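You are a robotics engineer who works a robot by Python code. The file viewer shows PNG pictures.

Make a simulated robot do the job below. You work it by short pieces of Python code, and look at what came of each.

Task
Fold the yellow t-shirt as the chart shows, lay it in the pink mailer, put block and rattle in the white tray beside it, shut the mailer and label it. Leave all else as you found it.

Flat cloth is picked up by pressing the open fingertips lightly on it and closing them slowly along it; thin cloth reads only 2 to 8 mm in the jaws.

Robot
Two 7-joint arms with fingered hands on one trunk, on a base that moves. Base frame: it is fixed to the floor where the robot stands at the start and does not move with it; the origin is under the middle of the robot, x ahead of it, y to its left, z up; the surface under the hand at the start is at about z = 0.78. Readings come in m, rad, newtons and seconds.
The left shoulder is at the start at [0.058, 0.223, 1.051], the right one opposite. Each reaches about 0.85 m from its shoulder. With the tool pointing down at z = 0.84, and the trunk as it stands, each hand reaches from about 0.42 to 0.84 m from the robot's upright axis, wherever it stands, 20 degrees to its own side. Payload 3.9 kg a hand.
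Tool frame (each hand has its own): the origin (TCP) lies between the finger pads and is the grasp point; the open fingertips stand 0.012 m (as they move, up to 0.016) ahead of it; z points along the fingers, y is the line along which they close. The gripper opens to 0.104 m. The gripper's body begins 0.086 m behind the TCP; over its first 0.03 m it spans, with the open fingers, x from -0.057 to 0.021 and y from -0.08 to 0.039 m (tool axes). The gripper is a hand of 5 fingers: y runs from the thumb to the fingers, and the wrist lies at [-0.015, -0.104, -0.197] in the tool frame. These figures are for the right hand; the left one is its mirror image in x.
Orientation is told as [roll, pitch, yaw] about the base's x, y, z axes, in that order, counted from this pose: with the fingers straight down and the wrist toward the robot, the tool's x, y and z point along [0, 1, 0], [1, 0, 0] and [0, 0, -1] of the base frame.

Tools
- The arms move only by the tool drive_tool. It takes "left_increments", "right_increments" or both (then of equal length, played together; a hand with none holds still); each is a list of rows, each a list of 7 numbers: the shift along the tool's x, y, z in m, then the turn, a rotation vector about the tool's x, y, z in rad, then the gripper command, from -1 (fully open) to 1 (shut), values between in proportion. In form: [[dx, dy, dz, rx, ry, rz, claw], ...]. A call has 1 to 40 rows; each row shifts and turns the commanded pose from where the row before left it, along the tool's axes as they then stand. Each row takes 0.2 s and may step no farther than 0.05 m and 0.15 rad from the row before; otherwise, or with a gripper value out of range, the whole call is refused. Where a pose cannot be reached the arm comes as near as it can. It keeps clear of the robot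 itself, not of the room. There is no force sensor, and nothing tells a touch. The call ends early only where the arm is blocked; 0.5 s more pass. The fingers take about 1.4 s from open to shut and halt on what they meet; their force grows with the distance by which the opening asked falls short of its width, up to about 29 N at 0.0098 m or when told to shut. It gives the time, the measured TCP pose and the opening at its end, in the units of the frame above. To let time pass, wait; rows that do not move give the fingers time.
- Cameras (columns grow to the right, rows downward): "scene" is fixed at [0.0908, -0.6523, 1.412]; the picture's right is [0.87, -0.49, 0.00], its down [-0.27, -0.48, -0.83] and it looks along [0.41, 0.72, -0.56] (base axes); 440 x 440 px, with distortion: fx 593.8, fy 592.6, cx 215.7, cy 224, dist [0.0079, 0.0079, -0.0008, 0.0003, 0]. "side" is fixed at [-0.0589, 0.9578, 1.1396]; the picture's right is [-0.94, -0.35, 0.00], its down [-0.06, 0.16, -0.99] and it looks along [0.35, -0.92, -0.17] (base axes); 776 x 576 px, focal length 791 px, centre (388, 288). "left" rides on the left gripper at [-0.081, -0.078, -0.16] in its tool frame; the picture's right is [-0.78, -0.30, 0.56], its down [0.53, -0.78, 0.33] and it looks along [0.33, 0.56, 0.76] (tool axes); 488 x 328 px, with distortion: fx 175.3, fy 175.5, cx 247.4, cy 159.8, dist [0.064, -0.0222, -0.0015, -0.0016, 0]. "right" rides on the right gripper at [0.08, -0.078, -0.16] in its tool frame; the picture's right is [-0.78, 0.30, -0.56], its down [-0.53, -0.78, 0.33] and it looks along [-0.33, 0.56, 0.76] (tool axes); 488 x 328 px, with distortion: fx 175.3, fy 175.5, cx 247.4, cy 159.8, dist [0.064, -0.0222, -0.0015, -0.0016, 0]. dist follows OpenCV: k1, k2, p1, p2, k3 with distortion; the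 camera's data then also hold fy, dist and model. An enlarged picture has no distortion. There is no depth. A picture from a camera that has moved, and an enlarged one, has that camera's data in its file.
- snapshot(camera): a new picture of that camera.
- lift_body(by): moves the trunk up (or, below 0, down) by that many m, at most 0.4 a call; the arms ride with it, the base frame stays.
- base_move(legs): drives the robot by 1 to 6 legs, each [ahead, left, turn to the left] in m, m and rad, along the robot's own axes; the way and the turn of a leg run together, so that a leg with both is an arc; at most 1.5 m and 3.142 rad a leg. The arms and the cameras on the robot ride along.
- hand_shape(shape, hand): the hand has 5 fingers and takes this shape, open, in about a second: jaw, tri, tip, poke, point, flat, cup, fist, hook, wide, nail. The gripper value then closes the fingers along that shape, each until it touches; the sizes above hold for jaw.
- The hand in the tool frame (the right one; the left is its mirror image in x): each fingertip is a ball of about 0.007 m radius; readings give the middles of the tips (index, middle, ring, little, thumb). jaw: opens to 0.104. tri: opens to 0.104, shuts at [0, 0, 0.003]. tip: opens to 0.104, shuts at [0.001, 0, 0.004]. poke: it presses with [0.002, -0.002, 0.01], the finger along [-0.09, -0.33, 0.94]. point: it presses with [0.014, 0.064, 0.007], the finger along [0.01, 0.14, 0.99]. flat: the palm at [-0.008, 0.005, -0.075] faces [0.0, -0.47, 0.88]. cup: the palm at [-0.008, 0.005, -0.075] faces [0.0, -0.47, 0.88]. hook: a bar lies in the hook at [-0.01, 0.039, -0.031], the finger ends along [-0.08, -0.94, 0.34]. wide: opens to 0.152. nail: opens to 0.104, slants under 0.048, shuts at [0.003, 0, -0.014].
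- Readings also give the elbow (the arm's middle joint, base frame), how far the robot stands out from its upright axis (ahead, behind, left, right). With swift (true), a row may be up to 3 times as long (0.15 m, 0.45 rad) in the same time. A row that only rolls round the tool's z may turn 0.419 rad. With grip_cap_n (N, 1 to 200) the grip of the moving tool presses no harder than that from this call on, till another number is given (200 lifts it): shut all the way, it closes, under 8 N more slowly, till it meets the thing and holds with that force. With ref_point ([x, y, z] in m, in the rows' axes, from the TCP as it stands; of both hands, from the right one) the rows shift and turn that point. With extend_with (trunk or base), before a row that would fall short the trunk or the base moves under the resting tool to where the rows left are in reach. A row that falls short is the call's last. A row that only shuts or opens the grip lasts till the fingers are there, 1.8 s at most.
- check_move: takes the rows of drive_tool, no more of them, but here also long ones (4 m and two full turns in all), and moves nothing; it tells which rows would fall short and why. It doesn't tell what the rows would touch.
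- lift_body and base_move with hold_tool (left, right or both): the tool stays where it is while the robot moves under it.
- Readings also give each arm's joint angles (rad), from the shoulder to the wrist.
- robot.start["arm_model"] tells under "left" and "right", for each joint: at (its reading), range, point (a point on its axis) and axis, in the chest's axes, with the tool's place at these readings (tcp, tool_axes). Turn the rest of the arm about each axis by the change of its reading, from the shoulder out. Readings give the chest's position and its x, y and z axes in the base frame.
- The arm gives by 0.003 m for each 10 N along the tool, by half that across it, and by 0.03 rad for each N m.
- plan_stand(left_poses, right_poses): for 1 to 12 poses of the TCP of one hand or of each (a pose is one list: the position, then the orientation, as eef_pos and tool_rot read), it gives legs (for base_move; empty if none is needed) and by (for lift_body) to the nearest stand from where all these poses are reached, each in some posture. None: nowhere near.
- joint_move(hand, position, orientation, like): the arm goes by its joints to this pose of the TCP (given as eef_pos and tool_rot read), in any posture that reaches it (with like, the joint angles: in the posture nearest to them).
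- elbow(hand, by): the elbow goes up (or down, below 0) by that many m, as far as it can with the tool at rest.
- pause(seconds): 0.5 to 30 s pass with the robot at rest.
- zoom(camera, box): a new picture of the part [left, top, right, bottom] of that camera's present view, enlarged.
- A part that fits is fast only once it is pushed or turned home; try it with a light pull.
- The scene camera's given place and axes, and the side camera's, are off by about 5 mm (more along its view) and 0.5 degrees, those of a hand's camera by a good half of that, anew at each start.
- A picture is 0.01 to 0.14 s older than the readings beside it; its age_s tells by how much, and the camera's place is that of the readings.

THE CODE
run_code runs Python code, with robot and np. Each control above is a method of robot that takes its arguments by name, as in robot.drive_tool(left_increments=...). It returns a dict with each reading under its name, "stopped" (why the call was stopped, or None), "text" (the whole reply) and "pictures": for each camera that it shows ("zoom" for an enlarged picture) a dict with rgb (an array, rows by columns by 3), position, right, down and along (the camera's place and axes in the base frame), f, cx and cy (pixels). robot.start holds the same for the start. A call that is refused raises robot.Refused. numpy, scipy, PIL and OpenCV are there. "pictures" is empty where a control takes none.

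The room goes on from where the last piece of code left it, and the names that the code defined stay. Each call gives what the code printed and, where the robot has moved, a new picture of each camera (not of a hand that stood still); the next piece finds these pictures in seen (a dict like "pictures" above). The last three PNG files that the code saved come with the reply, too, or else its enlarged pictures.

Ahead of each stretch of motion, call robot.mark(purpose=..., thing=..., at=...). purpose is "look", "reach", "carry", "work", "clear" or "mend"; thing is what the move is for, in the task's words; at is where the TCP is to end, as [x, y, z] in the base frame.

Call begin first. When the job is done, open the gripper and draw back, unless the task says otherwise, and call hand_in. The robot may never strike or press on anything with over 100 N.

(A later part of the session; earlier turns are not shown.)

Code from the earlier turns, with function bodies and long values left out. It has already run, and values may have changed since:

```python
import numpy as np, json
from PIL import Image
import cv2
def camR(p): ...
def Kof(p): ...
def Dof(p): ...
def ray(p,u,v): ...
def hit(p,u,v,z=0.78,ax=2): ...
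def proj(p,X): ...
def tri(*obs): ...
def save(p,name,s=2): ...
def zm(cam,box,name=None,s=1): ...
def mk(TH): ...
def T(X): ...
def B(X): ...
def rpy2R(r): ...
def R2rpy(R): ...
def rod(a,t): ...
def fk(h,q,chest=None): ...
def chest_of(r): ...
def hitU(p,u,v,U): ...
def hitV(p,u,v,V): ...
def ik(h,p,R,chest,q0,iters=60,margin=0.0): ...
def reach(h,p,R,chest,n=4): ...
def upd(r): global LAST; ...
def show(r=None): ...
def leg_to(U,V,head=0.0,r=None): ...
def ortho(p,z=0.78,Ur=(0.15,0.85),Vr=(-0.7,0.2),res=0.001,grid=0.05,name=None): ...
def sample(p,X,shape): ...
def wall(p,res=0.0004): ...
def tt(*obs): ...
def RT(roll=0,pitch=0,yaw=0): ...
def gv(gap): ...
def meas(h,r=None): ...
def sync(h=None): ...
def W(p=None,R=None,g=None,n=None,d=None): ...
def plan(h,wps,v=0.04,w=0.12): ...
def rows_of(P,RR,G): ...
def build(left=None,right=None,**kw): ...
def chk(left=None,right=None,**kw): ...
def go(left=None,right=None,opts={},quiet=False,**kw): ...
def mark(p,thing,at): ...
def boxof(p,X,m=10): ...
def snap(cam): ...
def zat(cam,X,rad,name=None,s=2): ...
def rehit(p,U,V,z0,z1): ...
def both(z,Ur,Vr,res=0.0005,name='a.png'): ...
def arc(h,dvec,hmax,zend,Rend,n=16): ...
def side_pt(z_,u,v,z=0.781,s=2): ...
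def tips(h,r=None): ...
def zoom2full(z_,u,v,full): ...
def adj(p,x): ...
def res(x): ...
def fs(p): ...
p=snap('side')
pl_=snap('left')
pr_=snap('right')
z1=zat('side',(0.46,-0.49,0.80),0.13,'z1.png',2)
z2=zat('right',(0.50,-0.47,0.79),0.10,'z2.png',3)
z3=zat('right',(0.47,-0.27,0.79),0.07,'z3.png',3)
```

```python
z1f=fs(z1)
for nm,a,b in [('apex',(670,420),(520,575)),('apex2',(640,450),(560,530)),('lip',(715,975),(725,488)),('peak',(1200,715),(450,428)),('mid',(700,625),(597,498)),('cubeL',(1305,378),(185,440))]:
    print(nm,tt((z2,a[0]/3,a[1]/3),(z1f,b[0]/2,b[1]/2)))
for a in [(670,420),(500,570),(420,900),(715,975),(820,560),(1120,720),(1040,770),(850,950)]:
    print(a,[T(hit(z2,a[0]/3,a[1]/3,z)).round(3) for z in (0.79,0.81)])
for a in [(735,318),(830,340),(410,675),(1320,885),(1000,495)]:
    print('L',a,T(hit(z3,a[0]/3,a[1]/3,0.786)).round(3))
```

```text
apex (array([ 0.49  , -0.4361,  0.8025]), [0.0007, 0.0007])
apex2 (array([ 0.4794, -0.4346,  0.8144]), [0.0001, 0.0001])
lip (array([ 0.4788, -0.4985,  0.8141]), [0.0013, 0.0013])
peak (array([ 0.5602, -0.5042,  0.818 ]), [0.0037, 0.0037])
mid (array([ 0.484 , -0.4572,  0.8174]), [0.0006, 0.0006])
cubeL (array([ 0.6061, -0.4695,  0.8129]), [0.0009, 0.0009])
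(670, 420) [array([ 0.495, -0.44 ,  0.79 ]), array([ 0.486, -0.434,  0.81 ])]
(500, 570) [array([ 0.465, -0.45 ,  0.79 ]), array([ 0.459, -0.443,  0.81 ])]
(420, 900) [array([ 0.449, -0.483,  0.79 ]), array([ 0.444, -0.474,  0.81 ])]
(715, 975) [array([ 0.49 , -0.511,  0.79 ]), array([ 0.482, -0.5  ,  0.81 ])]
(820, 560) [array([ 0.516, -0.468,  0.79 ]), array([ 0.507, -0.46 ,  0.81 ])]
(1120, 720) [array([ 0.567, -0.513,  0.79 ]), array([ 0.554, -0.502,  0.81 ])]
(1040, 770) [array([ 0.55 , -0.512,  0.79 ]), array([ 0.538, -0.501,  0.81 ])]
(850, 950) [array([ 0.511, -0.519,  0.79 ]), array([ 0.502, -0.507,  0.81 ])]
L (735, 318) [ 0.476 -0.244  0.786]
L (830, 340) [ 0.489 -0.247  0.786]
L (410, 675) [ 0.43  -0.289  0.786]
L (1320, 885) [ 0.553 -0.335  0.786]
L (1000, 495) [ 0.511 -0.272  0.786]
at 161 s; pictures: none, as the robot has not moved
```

```python
for yaw in (65,75,85,97):
    print('yaw',yaw)
    chk(left=[W((0.228,-0.364,0.83),RT(0,0,-83),gv(0.035)),W((0.228,-0.364,0.7915))],right=[W((0.477,-0.262,0.84),RT(0,0,yaw),gv(0.04),n=6),W((0.476,-0.257,0.7915)),W((0.48,-0.37,0.90),n=4),W((0.505,-0.49,0.82),n=4)])
```

```text
yaw 65
left_increments 16 max 0.0385 0.026
right_increments 16 max 0.0526 0.029
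every row is in reach
left fingertips at the last pose, as now bent (base frame): [[0.081, -0.441, 0.788], [0.098, -0.445, 0.788], [0.113, -0.449, 0.791], [0.128, -0.454, 0.804], [0.097, -0.396, 0.789]]
right fingertips at the last pose, as now bent (base frame): [[0.323, -0.608, 0.815], [0.336, -0.62, 0.815], [0.348, -0.631, 0.819], [0.36, -0.641, 0.831], [0.29, -0.652, 0.817]]
yaw 75
left_increments 16 max 0.0385 0.026
right_increments 16 max 0.0526 0.058
right hand would fall short: row 8 (row 8: the arm is stretched; short by 0.018 m and 0.0 rad; another posture of the arm reaches the last pose; with extend_with the robot looks for a place from which the rows are in reach)
left fingertips at the last pose, as now bent (base frame): [[0.081, -0.441, 0.788], [0.098, -0.445, 0.788], [0.113, -0.449, 0.791], [0.128, -0.454, 0.804], [0.097, -0.396, 0.789]]
right fingertips at the last pose, as now bent (base frame): [[0.319, -0.606, 0.815], [0.333, -0.616, 0.815], [0.347, -0.624, 0.819], [0.36, -0.632, 0.831], [0.293, -0.655, 0.817]]
yaw 85
left_increments 16 max 0.0385 0.026
right_increments 16 max 0.0526 0.087
right hand would fall short: row 6, 7, 8, 9 (row 6: the arm is stretched; short by 0.004 m and 0.017 rad; another posture of the arm reaches the last pose; with extend_with the robot looks for a place from which the rows are in reach)
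left fingertips at the last pose, as now bent (base frame): [[0.081, -0.441, 0.788], [0.098, -0.445, 0.788], [0.113, -0.449, 0.791], [0.128, -0.454, 0.804], [0.097, -0.396, 0.789]]
right fingertips at the last pose, as now bent (base frame): [[0.315, -0.605, 0.815], [0.33, -0.612, 0.815], [0.346, -0.618, 0.819], [0.36, -0.623, 0.831], [0.298, -0.658, 0.817]]
yaw 97
left_increments 16 max 0.0385 0.026
right_increments 16 max 0.0526 0.122
right hand would fall short: row 5, 6, 7, 8, 9, 10, 16 (row 5: the arm is stretched; short by 0.004 m and 0.017 rad; the last pose is in reach with the trunk moved by -0.15 m; with extend_with the robot looks for a place from which the rows are in reach)
left fingertips at the last pose, as now bent (base frame): [[0.081, -0.441, 0.788], [0.098, -0.445, 0.788], [0.113, -0.449, 0.791], [0.128, -0.454, 0.804], [0.097, -0.396, 0.789]]
right fingertips at the last pose, as now bent (base frame): [[0.309, -0.604, 0.815], [0.325, -0.608, 0.815], [0.342, -0.61, 0.819], [0.357, -0.613, 0.831], [0.303, -0.659, 0.817]]
at 161 s; pictures: scene, side
```

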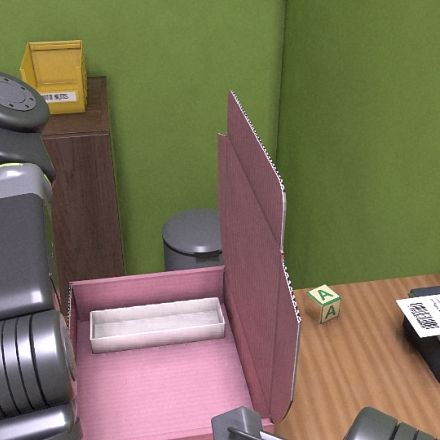

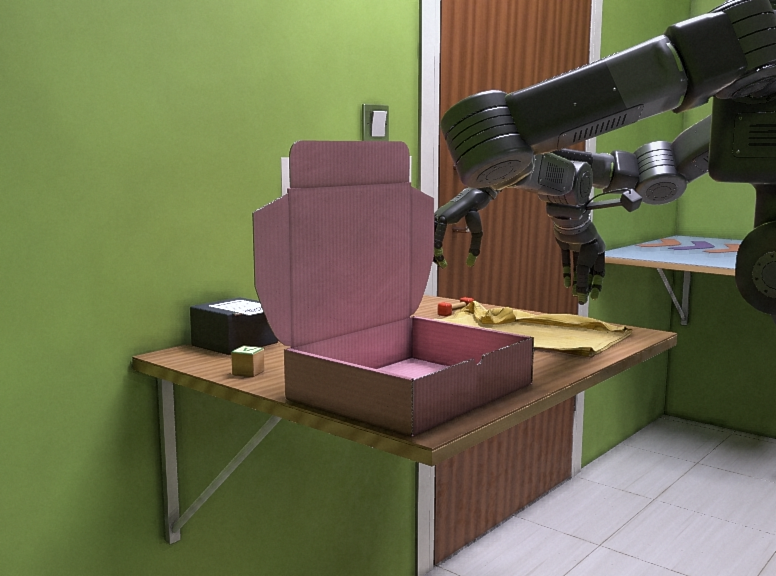

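```python
mark('reach','yellow t-shirt, left sleeve and hem corner',(0.479,-0.259,0.7915))
L=[W((0.232,-0.366,0.825),RT(0,0,-83),gv(0.034),n=5),W((0.232,-0.367,0.7915),n=3),W(g=1.0,n=6),W(n=2)]
R_=[W((0.479,-0.264,0.83),RT(0,0,66),gv(0.036),n=5),W((0.479,-0.259,0.7915),n=3),W(g=1.0,n=6),W(n=2)]
r=go(L,R_,opts=dict(grip_cap_n=10))
both(0.783,(0.15,0.70),(-0.65,-0.18),0.0006,'a.png')
z1=zat('right',(0.479,-0.259,0.79),0.07,'z1.png',2)
z2=zat('left',(0.232,-0.367,0.79),0.07,'z2.png',2)
```

```text
left at [ 0.2324 -0.3661  0.7928] err [0.0004 0.0009 0.0013] rot err [-0.002  -0.0002  0.0032] gap 0.0096 elb [0.1724 0.0111 1.109 ]
right at [ 0.4788 -0.2574  0.791 ] err [-0.0002  0.0016 -0.0005] rot err [-0.0027  0.0012 -0.0003] gap 0.0096 elb [ 0.2107 -0.5055  1.108 ]
at 166 s; pictures: scene, right, left, side, a.png, z1.png, z2.png
```

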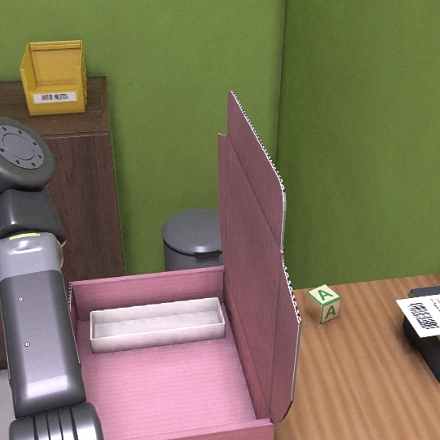

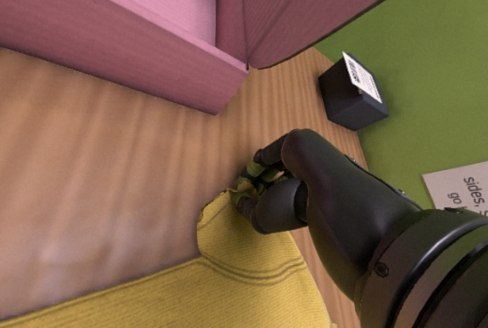

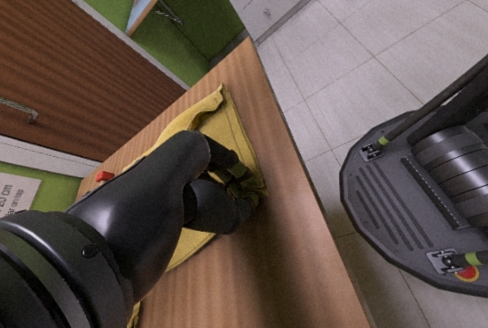

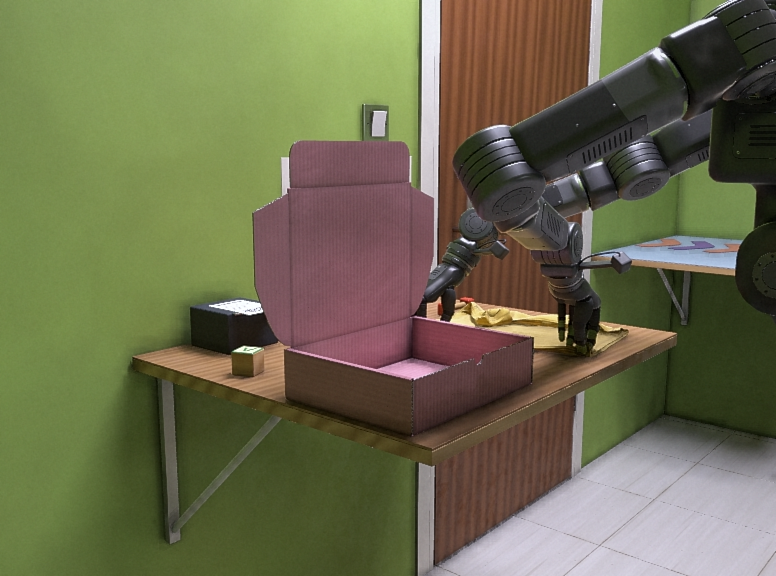

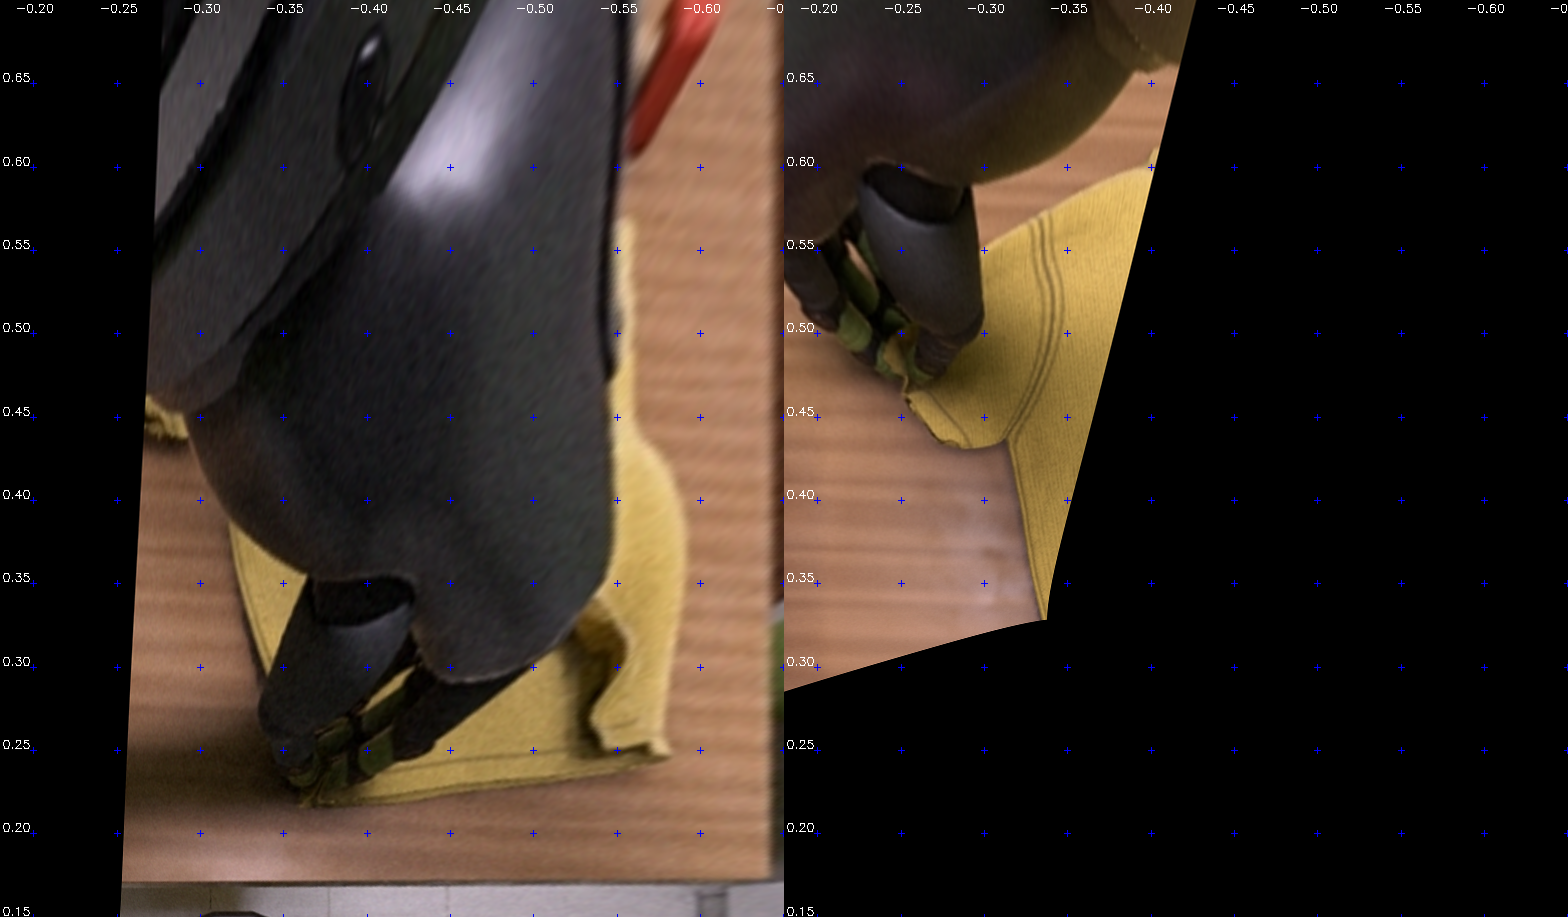

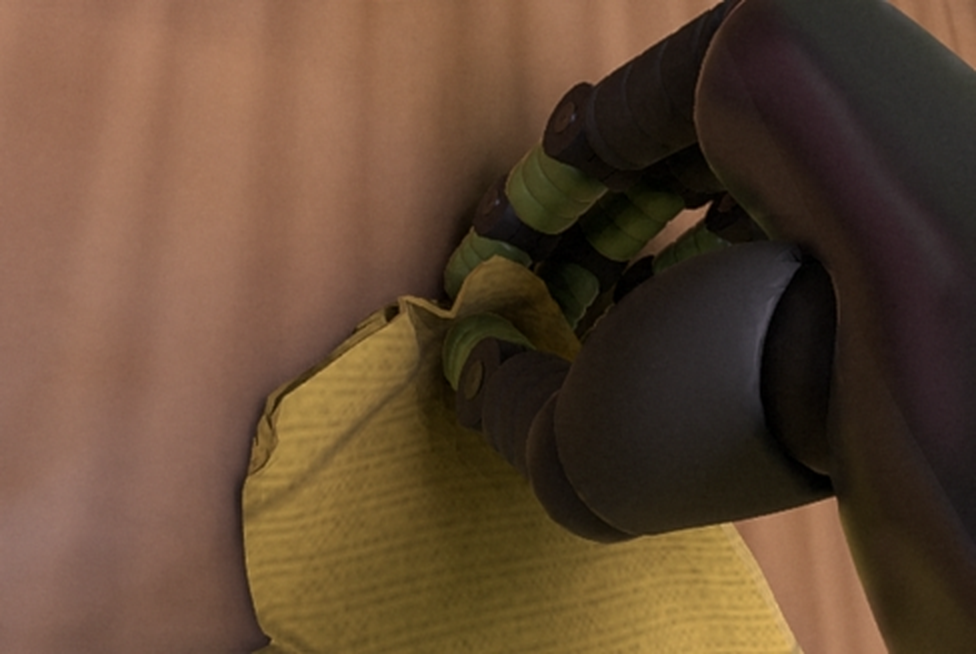

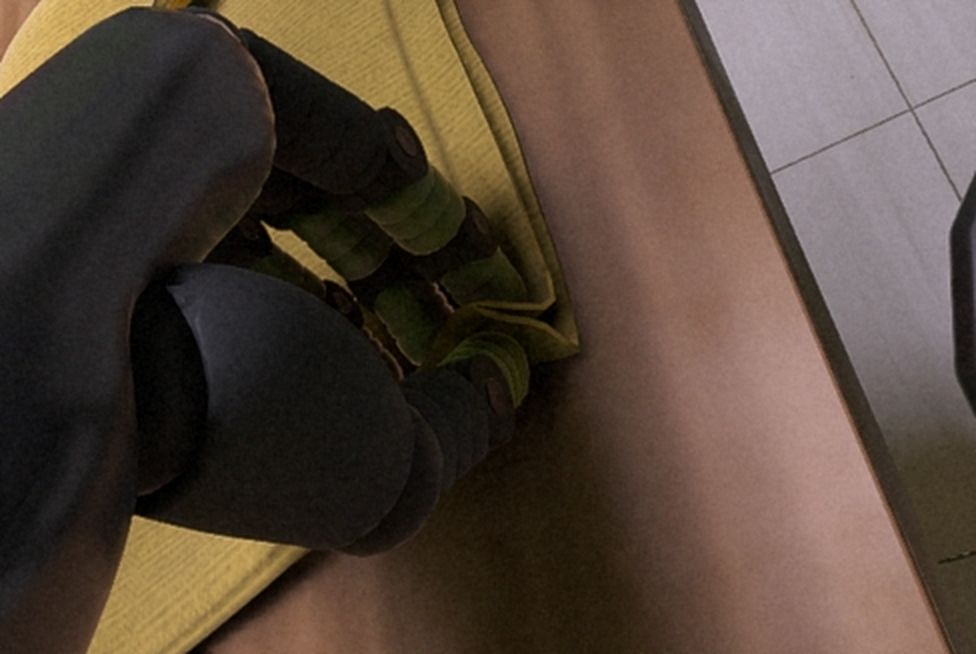

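```python
mark('work','yellow t-shirt, fold the left side behind',(0.507,-0.469,0.822))
AL=arc('left',(0.0107,-0.080),0.032,0.801,RT(0,0,-83),16)
AR=arc('right',(0.028,-0.21),0.085,0.825,RT(0,-20,90),16)
cut=lambda A,i,j:(A[0][i:j+1],A[1][i:j+1],A[2][i:j+1])
chk(AL,AR)
r=go(cut(AL,0,11),cut(AR,0,11))
both(0.783,(0.15,0.70),(-0.65,-0.18),0.0006,'a.png')
z1=zat('side',(0.42,-0.42,0.82),0.17,'z1.png',2)
```

```text
left_increments 16 max 0.008 0.0
right_increments 16 max 0.0214 0.034
right hand would fall short: row 15, 16 (row 15: the arm is stretched; short by 0.003 m and 0.0 rad; the last pose is in reach with the trunk moved by -0.15 m; with extend_with the robot looks for a place from which the rows are in reach)
left fingertips at the last pose, as now bent (base frame): [[0.07, -0.512, 0.799], [0.086, -0.516, 0.799], [0.103, -0.517, 0.801], [0.117, -0.522, 0.814], [0.078, -0.498, 0.801]]
right fingertips at the last pose, as now bent (base frame): [[0.316, -0.601, 0.825], [0.332, -0.607, 0.825], [0.346, -0.616, 0.827], [0.359, -0.623, 0.839], [0.315, -0.617, 0.823]]
left at [ 0.2412 -0.4298  0.8264] err [ 0.0008 -0.0006  0.0009] rot err [0.     0.     0.0052] gap 0.0085 elb [ 0.1995 -0.0345  1.105 ]
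right at [ 0.5001 -0.4216  0.8867] err [-0.0007  0.0007 -0.0015] rot err [-0.006   0.0035  0.0008] gap 0.0052 elb [ 0.2236 -0.689   1.112 ]
at 169 s; pictures: scene, right, left, side, a.png, z1.png
```

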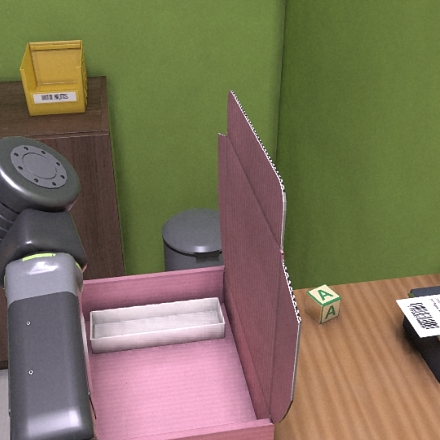

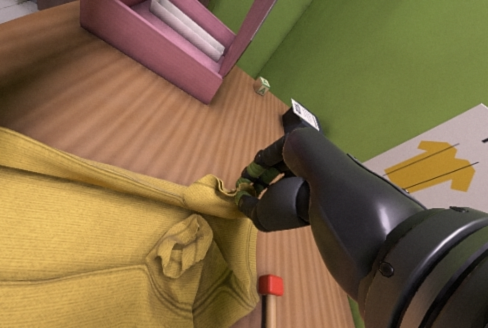

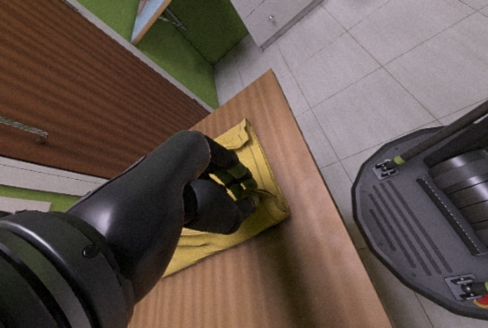

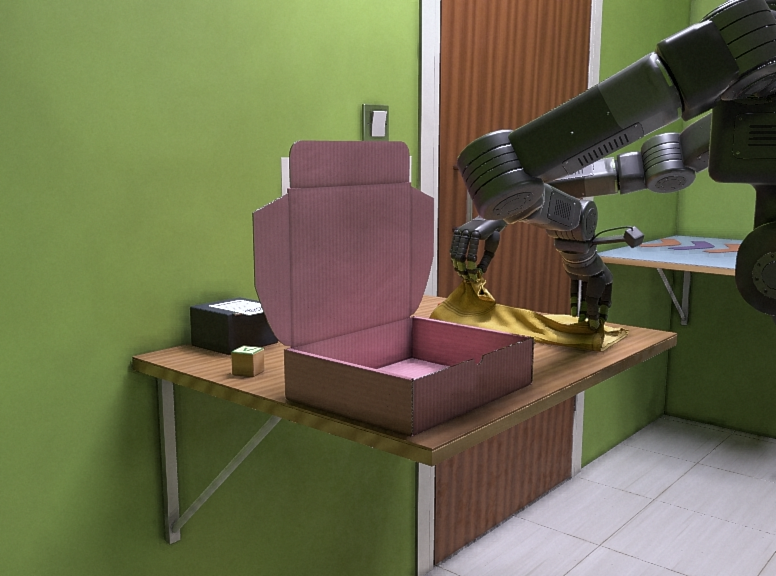

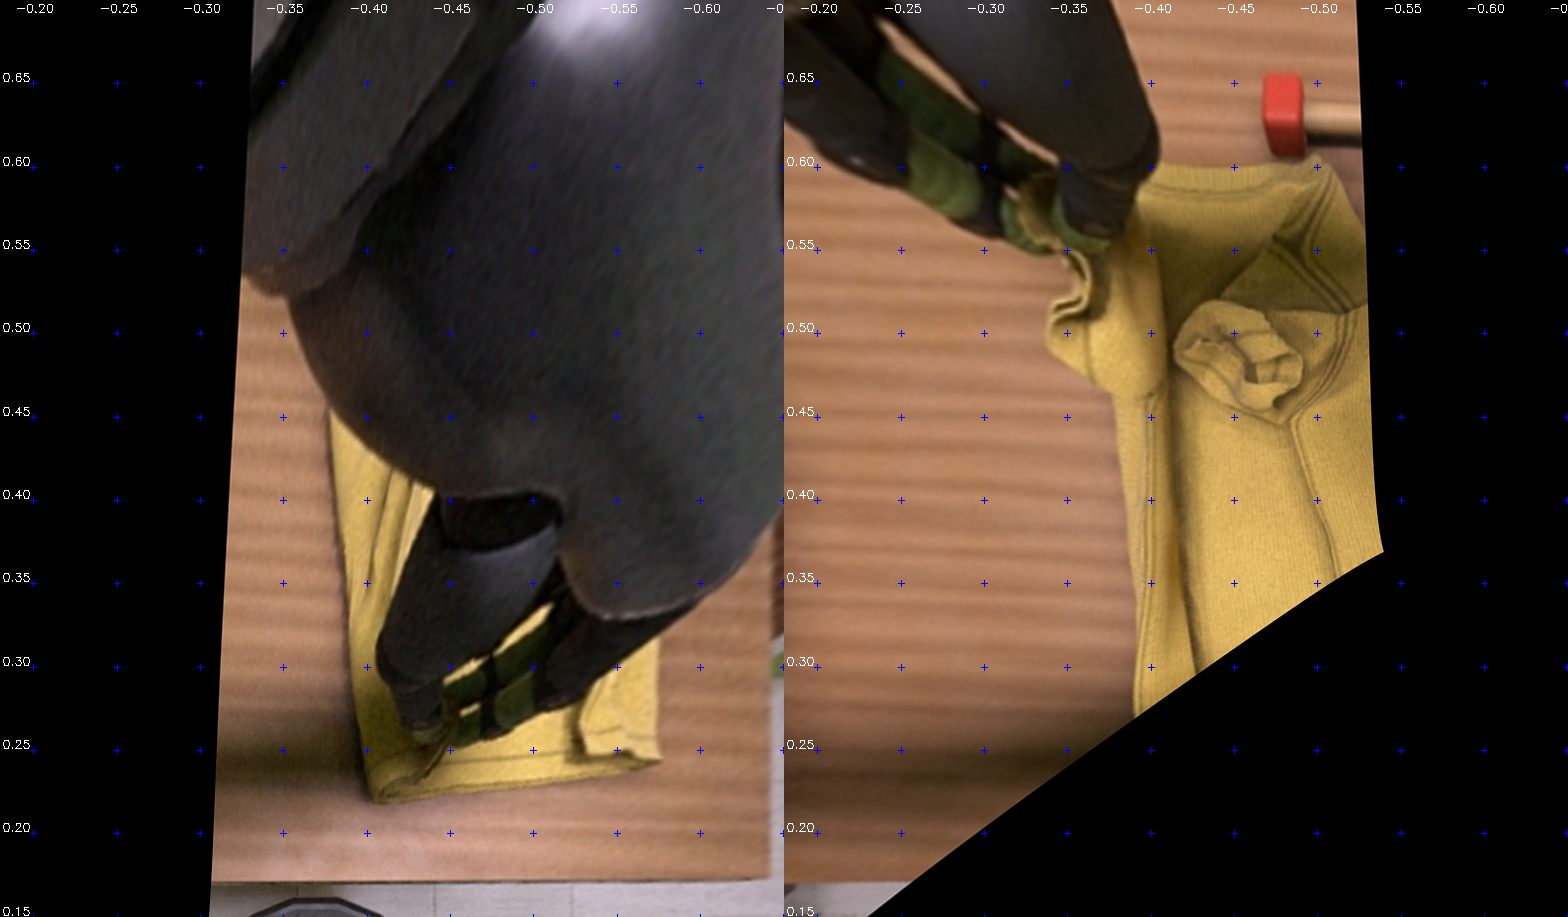

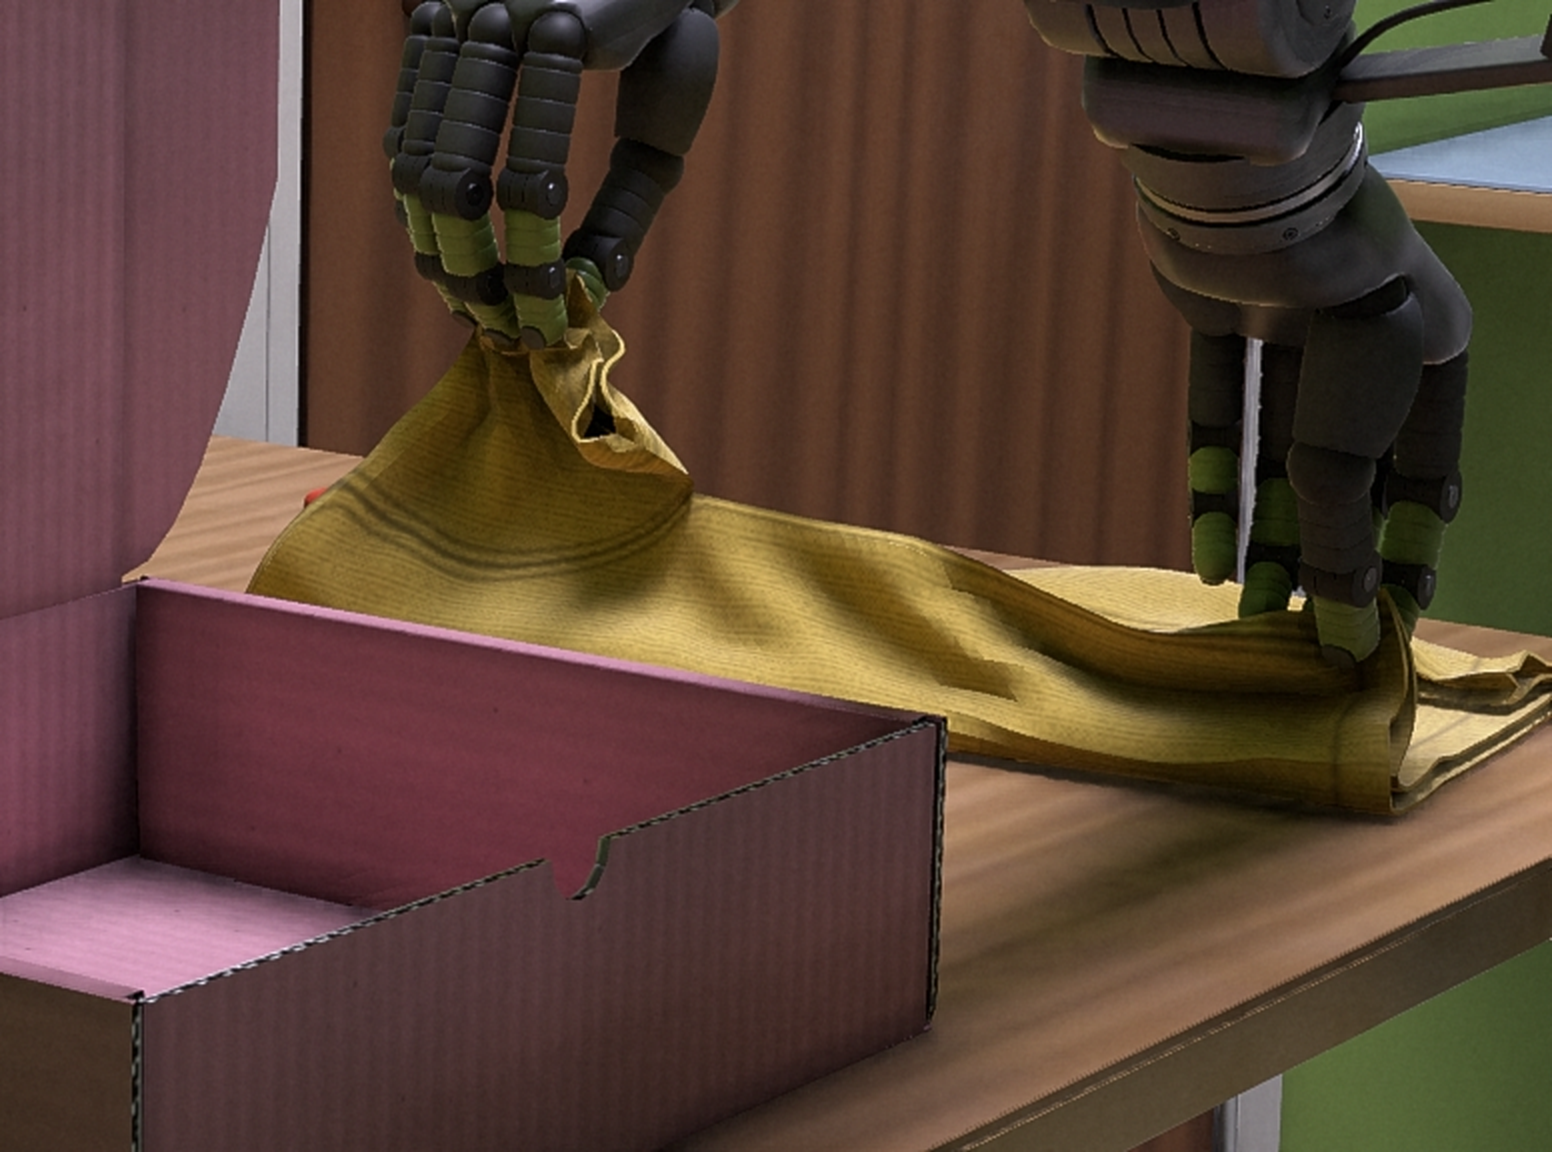

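```python
L=[W((0.2425,-0.441,0.812),n=2),W((0.243,-0.445,0.800),n=3),W(n=1)]
R_=[W((0.504,-0.450,0.858),RT(0,-17,84),n=2),W((0.505,-0.466,0.824),RT(0,-20,85),n=3),W(n=1)]
r=go(L,R_)
both(0.785,(0.15,0.70),(-0.65,-0.28),0.0005,'a.png')
z1=zat('side',(0.42,-0.42,0.82),0.17,'z1.png',2)
```

```text
left at [ 0.2439 -0.4452  0.8005] err [ 0.0009 -0.0002  0.0005] rot err [0.     0.     0.0032] gap 0.0085 elb [ 0.199  -0.0538  1.09  ]
right at [ 0.5045 -0.4655  0.8228] err [-0.0005  0.0005 -0.0012] rot err [-0.0098  0.0037  0.0041] gap 0.0052 elb [ 0.2323 -0.6274  1.11  ]
at 170 s; pictures: scene, right, left, side, a.png, z1.png
```

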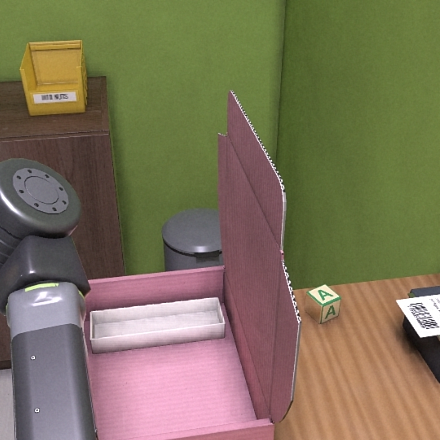

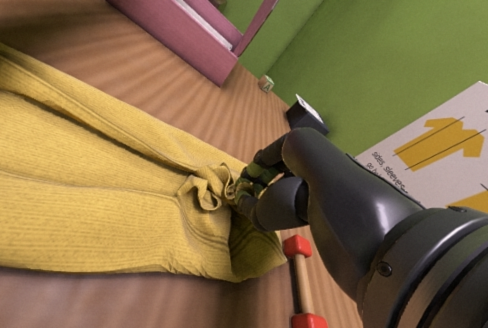

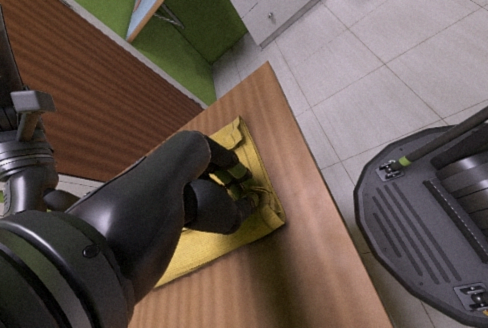

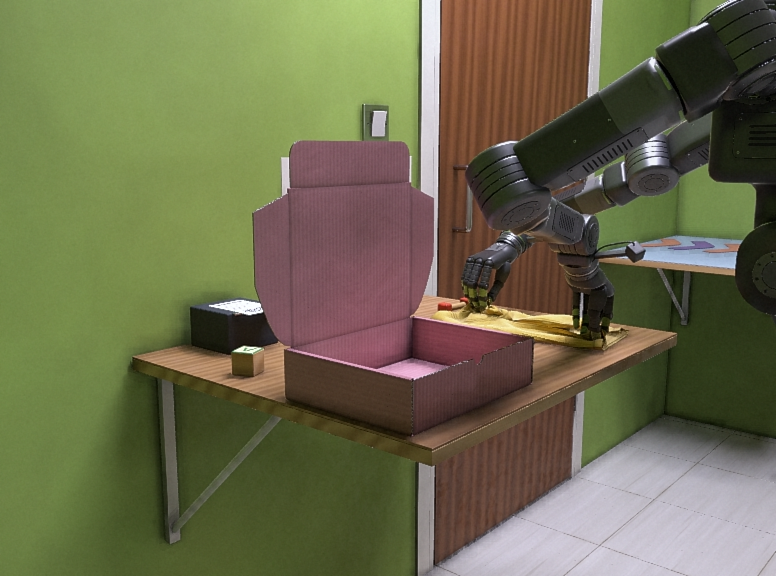

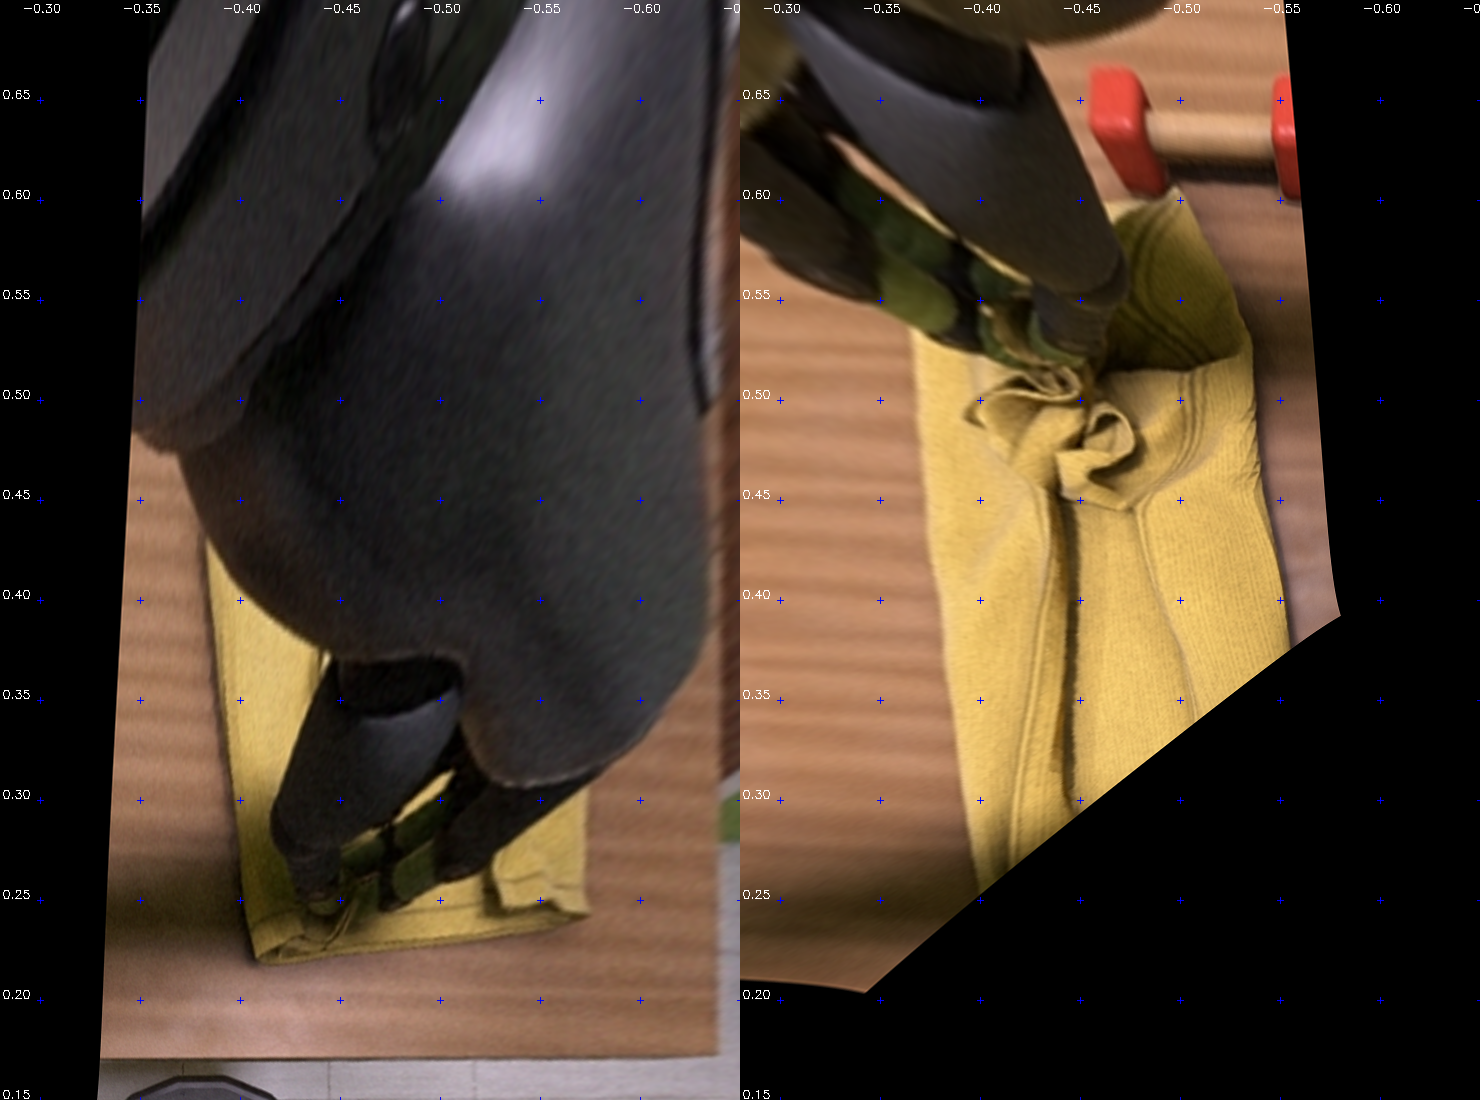

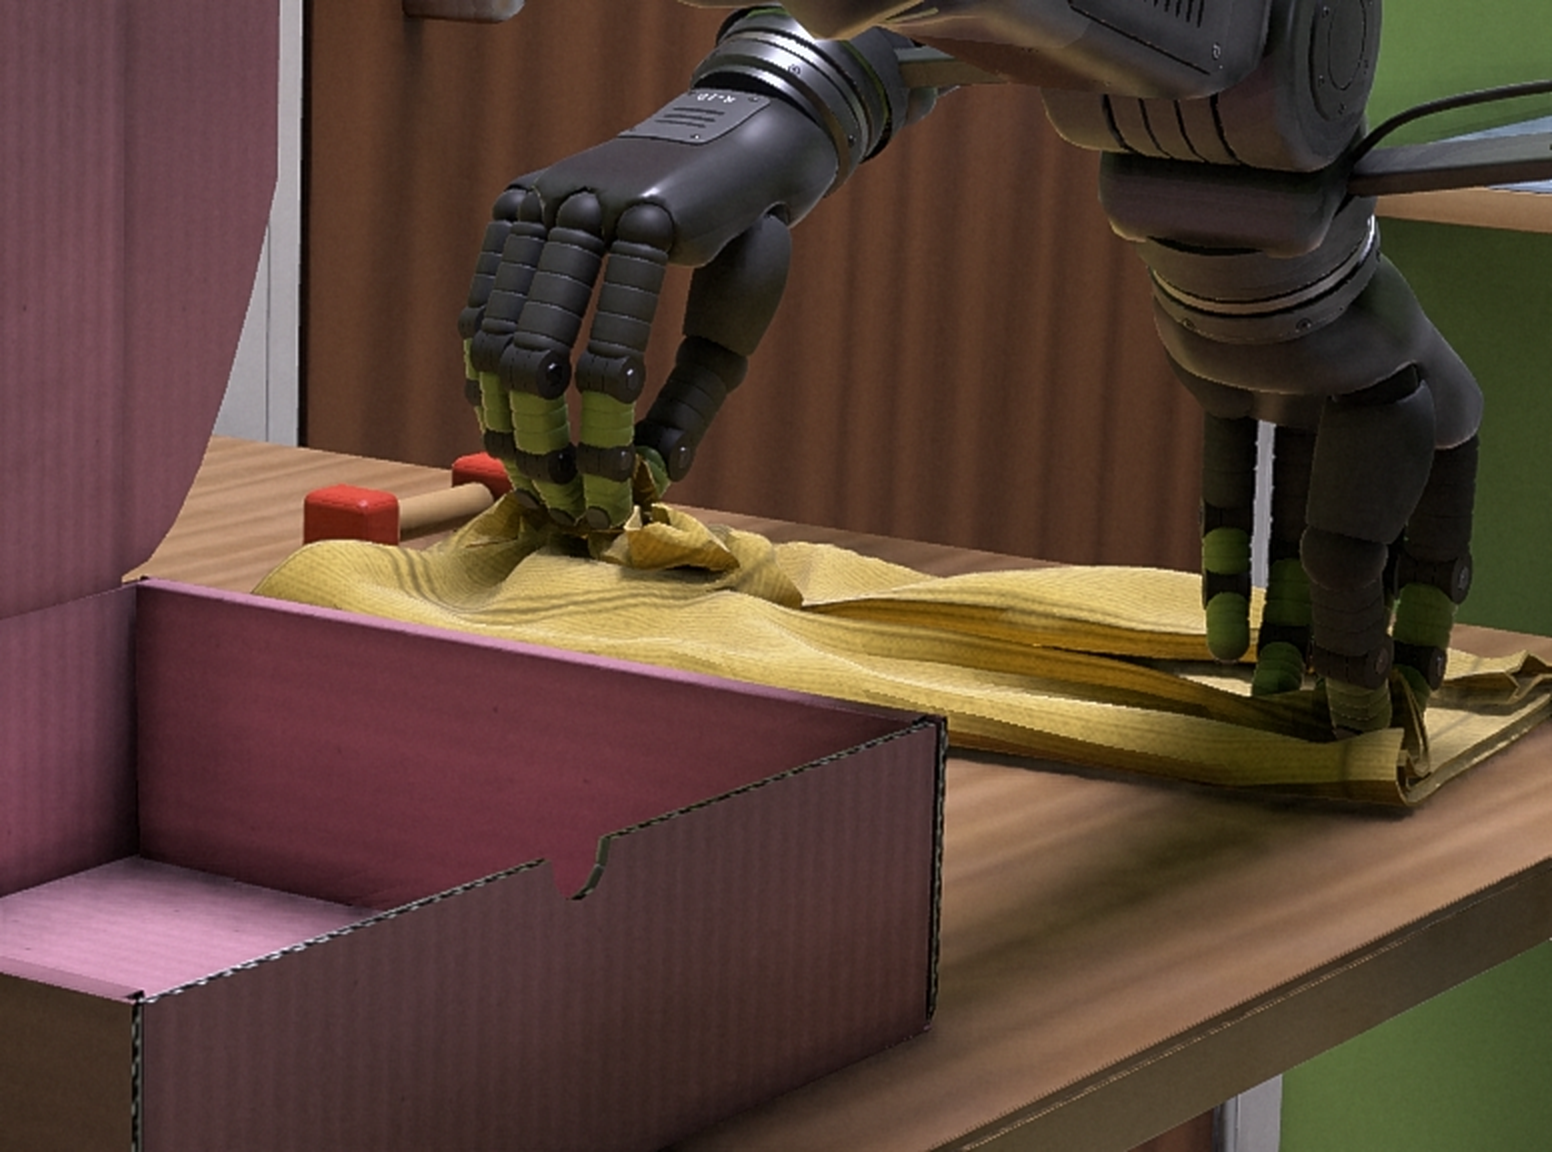

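```python
mark('clear','yellow t-shirt',(0.50,-0.49,0.87))
L=[W((0.2435,-0.450,0.8015),g=gv(0.022),n=4),W((0.243,-0.452,0.815),n=2),W((0.238,-0.435,0.86),RT(0,0,-60),gv(0.035),n=4),W((0.228,-0.41,0.875),RT(0,-4,-22),gv(0.04),n=7)]
R_=[W((0.505,-0.474,0.825),g=gv(0.024),n=4),W((0.503,-0.494,0.835),n=2),W((0.46,-0.53,0.885),RT(0,-12,65),gv(0.035),n=4),W((0.265,-0.575,0.875),RT(0,-4,38),gv(0.04),n=7)]
chk(L,R_)
```

```text
left_increments 17 max 0.0146 0.1
right_increments 17 max 0.038 0.094
every row is in reach
left fingertips at the last pose, as now bent (base frame): [[0.08, -0.475, 0.874], [0.091, -0.461, 0.874], [0.099, -0.447, 0.876], [0.11, -0.437, 0.889], [0.072, -0.461, 0.876]]
right fingertips at the last pose, as now bent (base frame): [[0.061, -0.622, 0.872], [0.065, -0.638, 0.873], [0.067, -0.655, 0.876], [0.072, -0.668, 0.888], [0.049, -0.631, 0.874]]
at 170 s; pictures: scene, side
```

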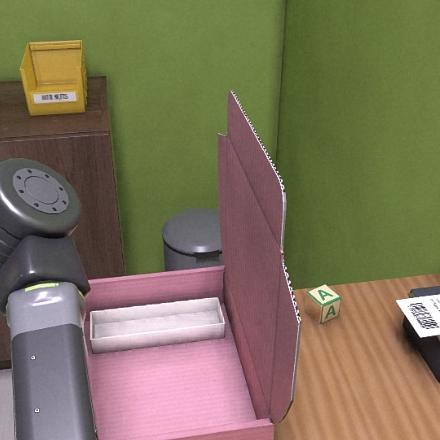

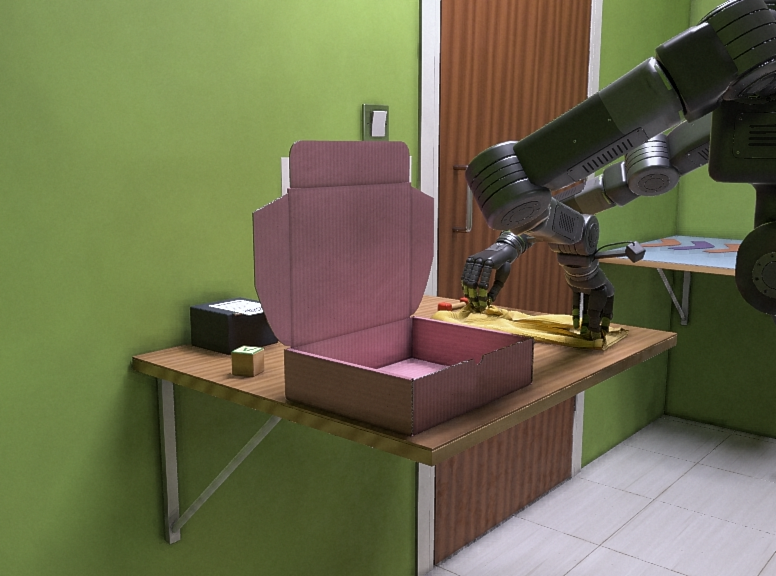

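```python
L=[W((0.2435,-0.450,0.8015),g=gv(0.022),n=4),W((0.243,-0.452,0.815),n=2),W((0.238,-0.435,0.86),RT(0,0,-60),gv(0.035),n=4)]
R_=[W((0.505,-0.474,0.825),g=gv(0.024),n=4),W((0.503,-0.494,0.835),n=2),W((0.485,-0.525,0.885),RT(0,-12,70),gv(0.035),n=4)]
r=go(L,R_)
both(0.79,(0.15,0.70),(-0.65,-0.28),0.0005,'a.png')
z1=zat('side',(0.42,-0.46,0.81),0.16,'z1.png',2)
```

```text
left at [ 0.2383 -0.435   0.8607] err [0.0003 0.     0.0007] rot err [-0.0002 -0.0036  0.0038] gap 0.0348 elb [ 0.1761 -0.0344  1.072 ]
right at [ 0.4848 -0.5253  0.8842] err [-0.0002 -0.0003 -0.0008] rot err [-0.0079  0.0029 -0.0002] gap 0.0344 elb [ 0.1759 -0.7838  1.107 ]
at 174 s; pictures: scene, right, left, side, a.png, z1.png
```

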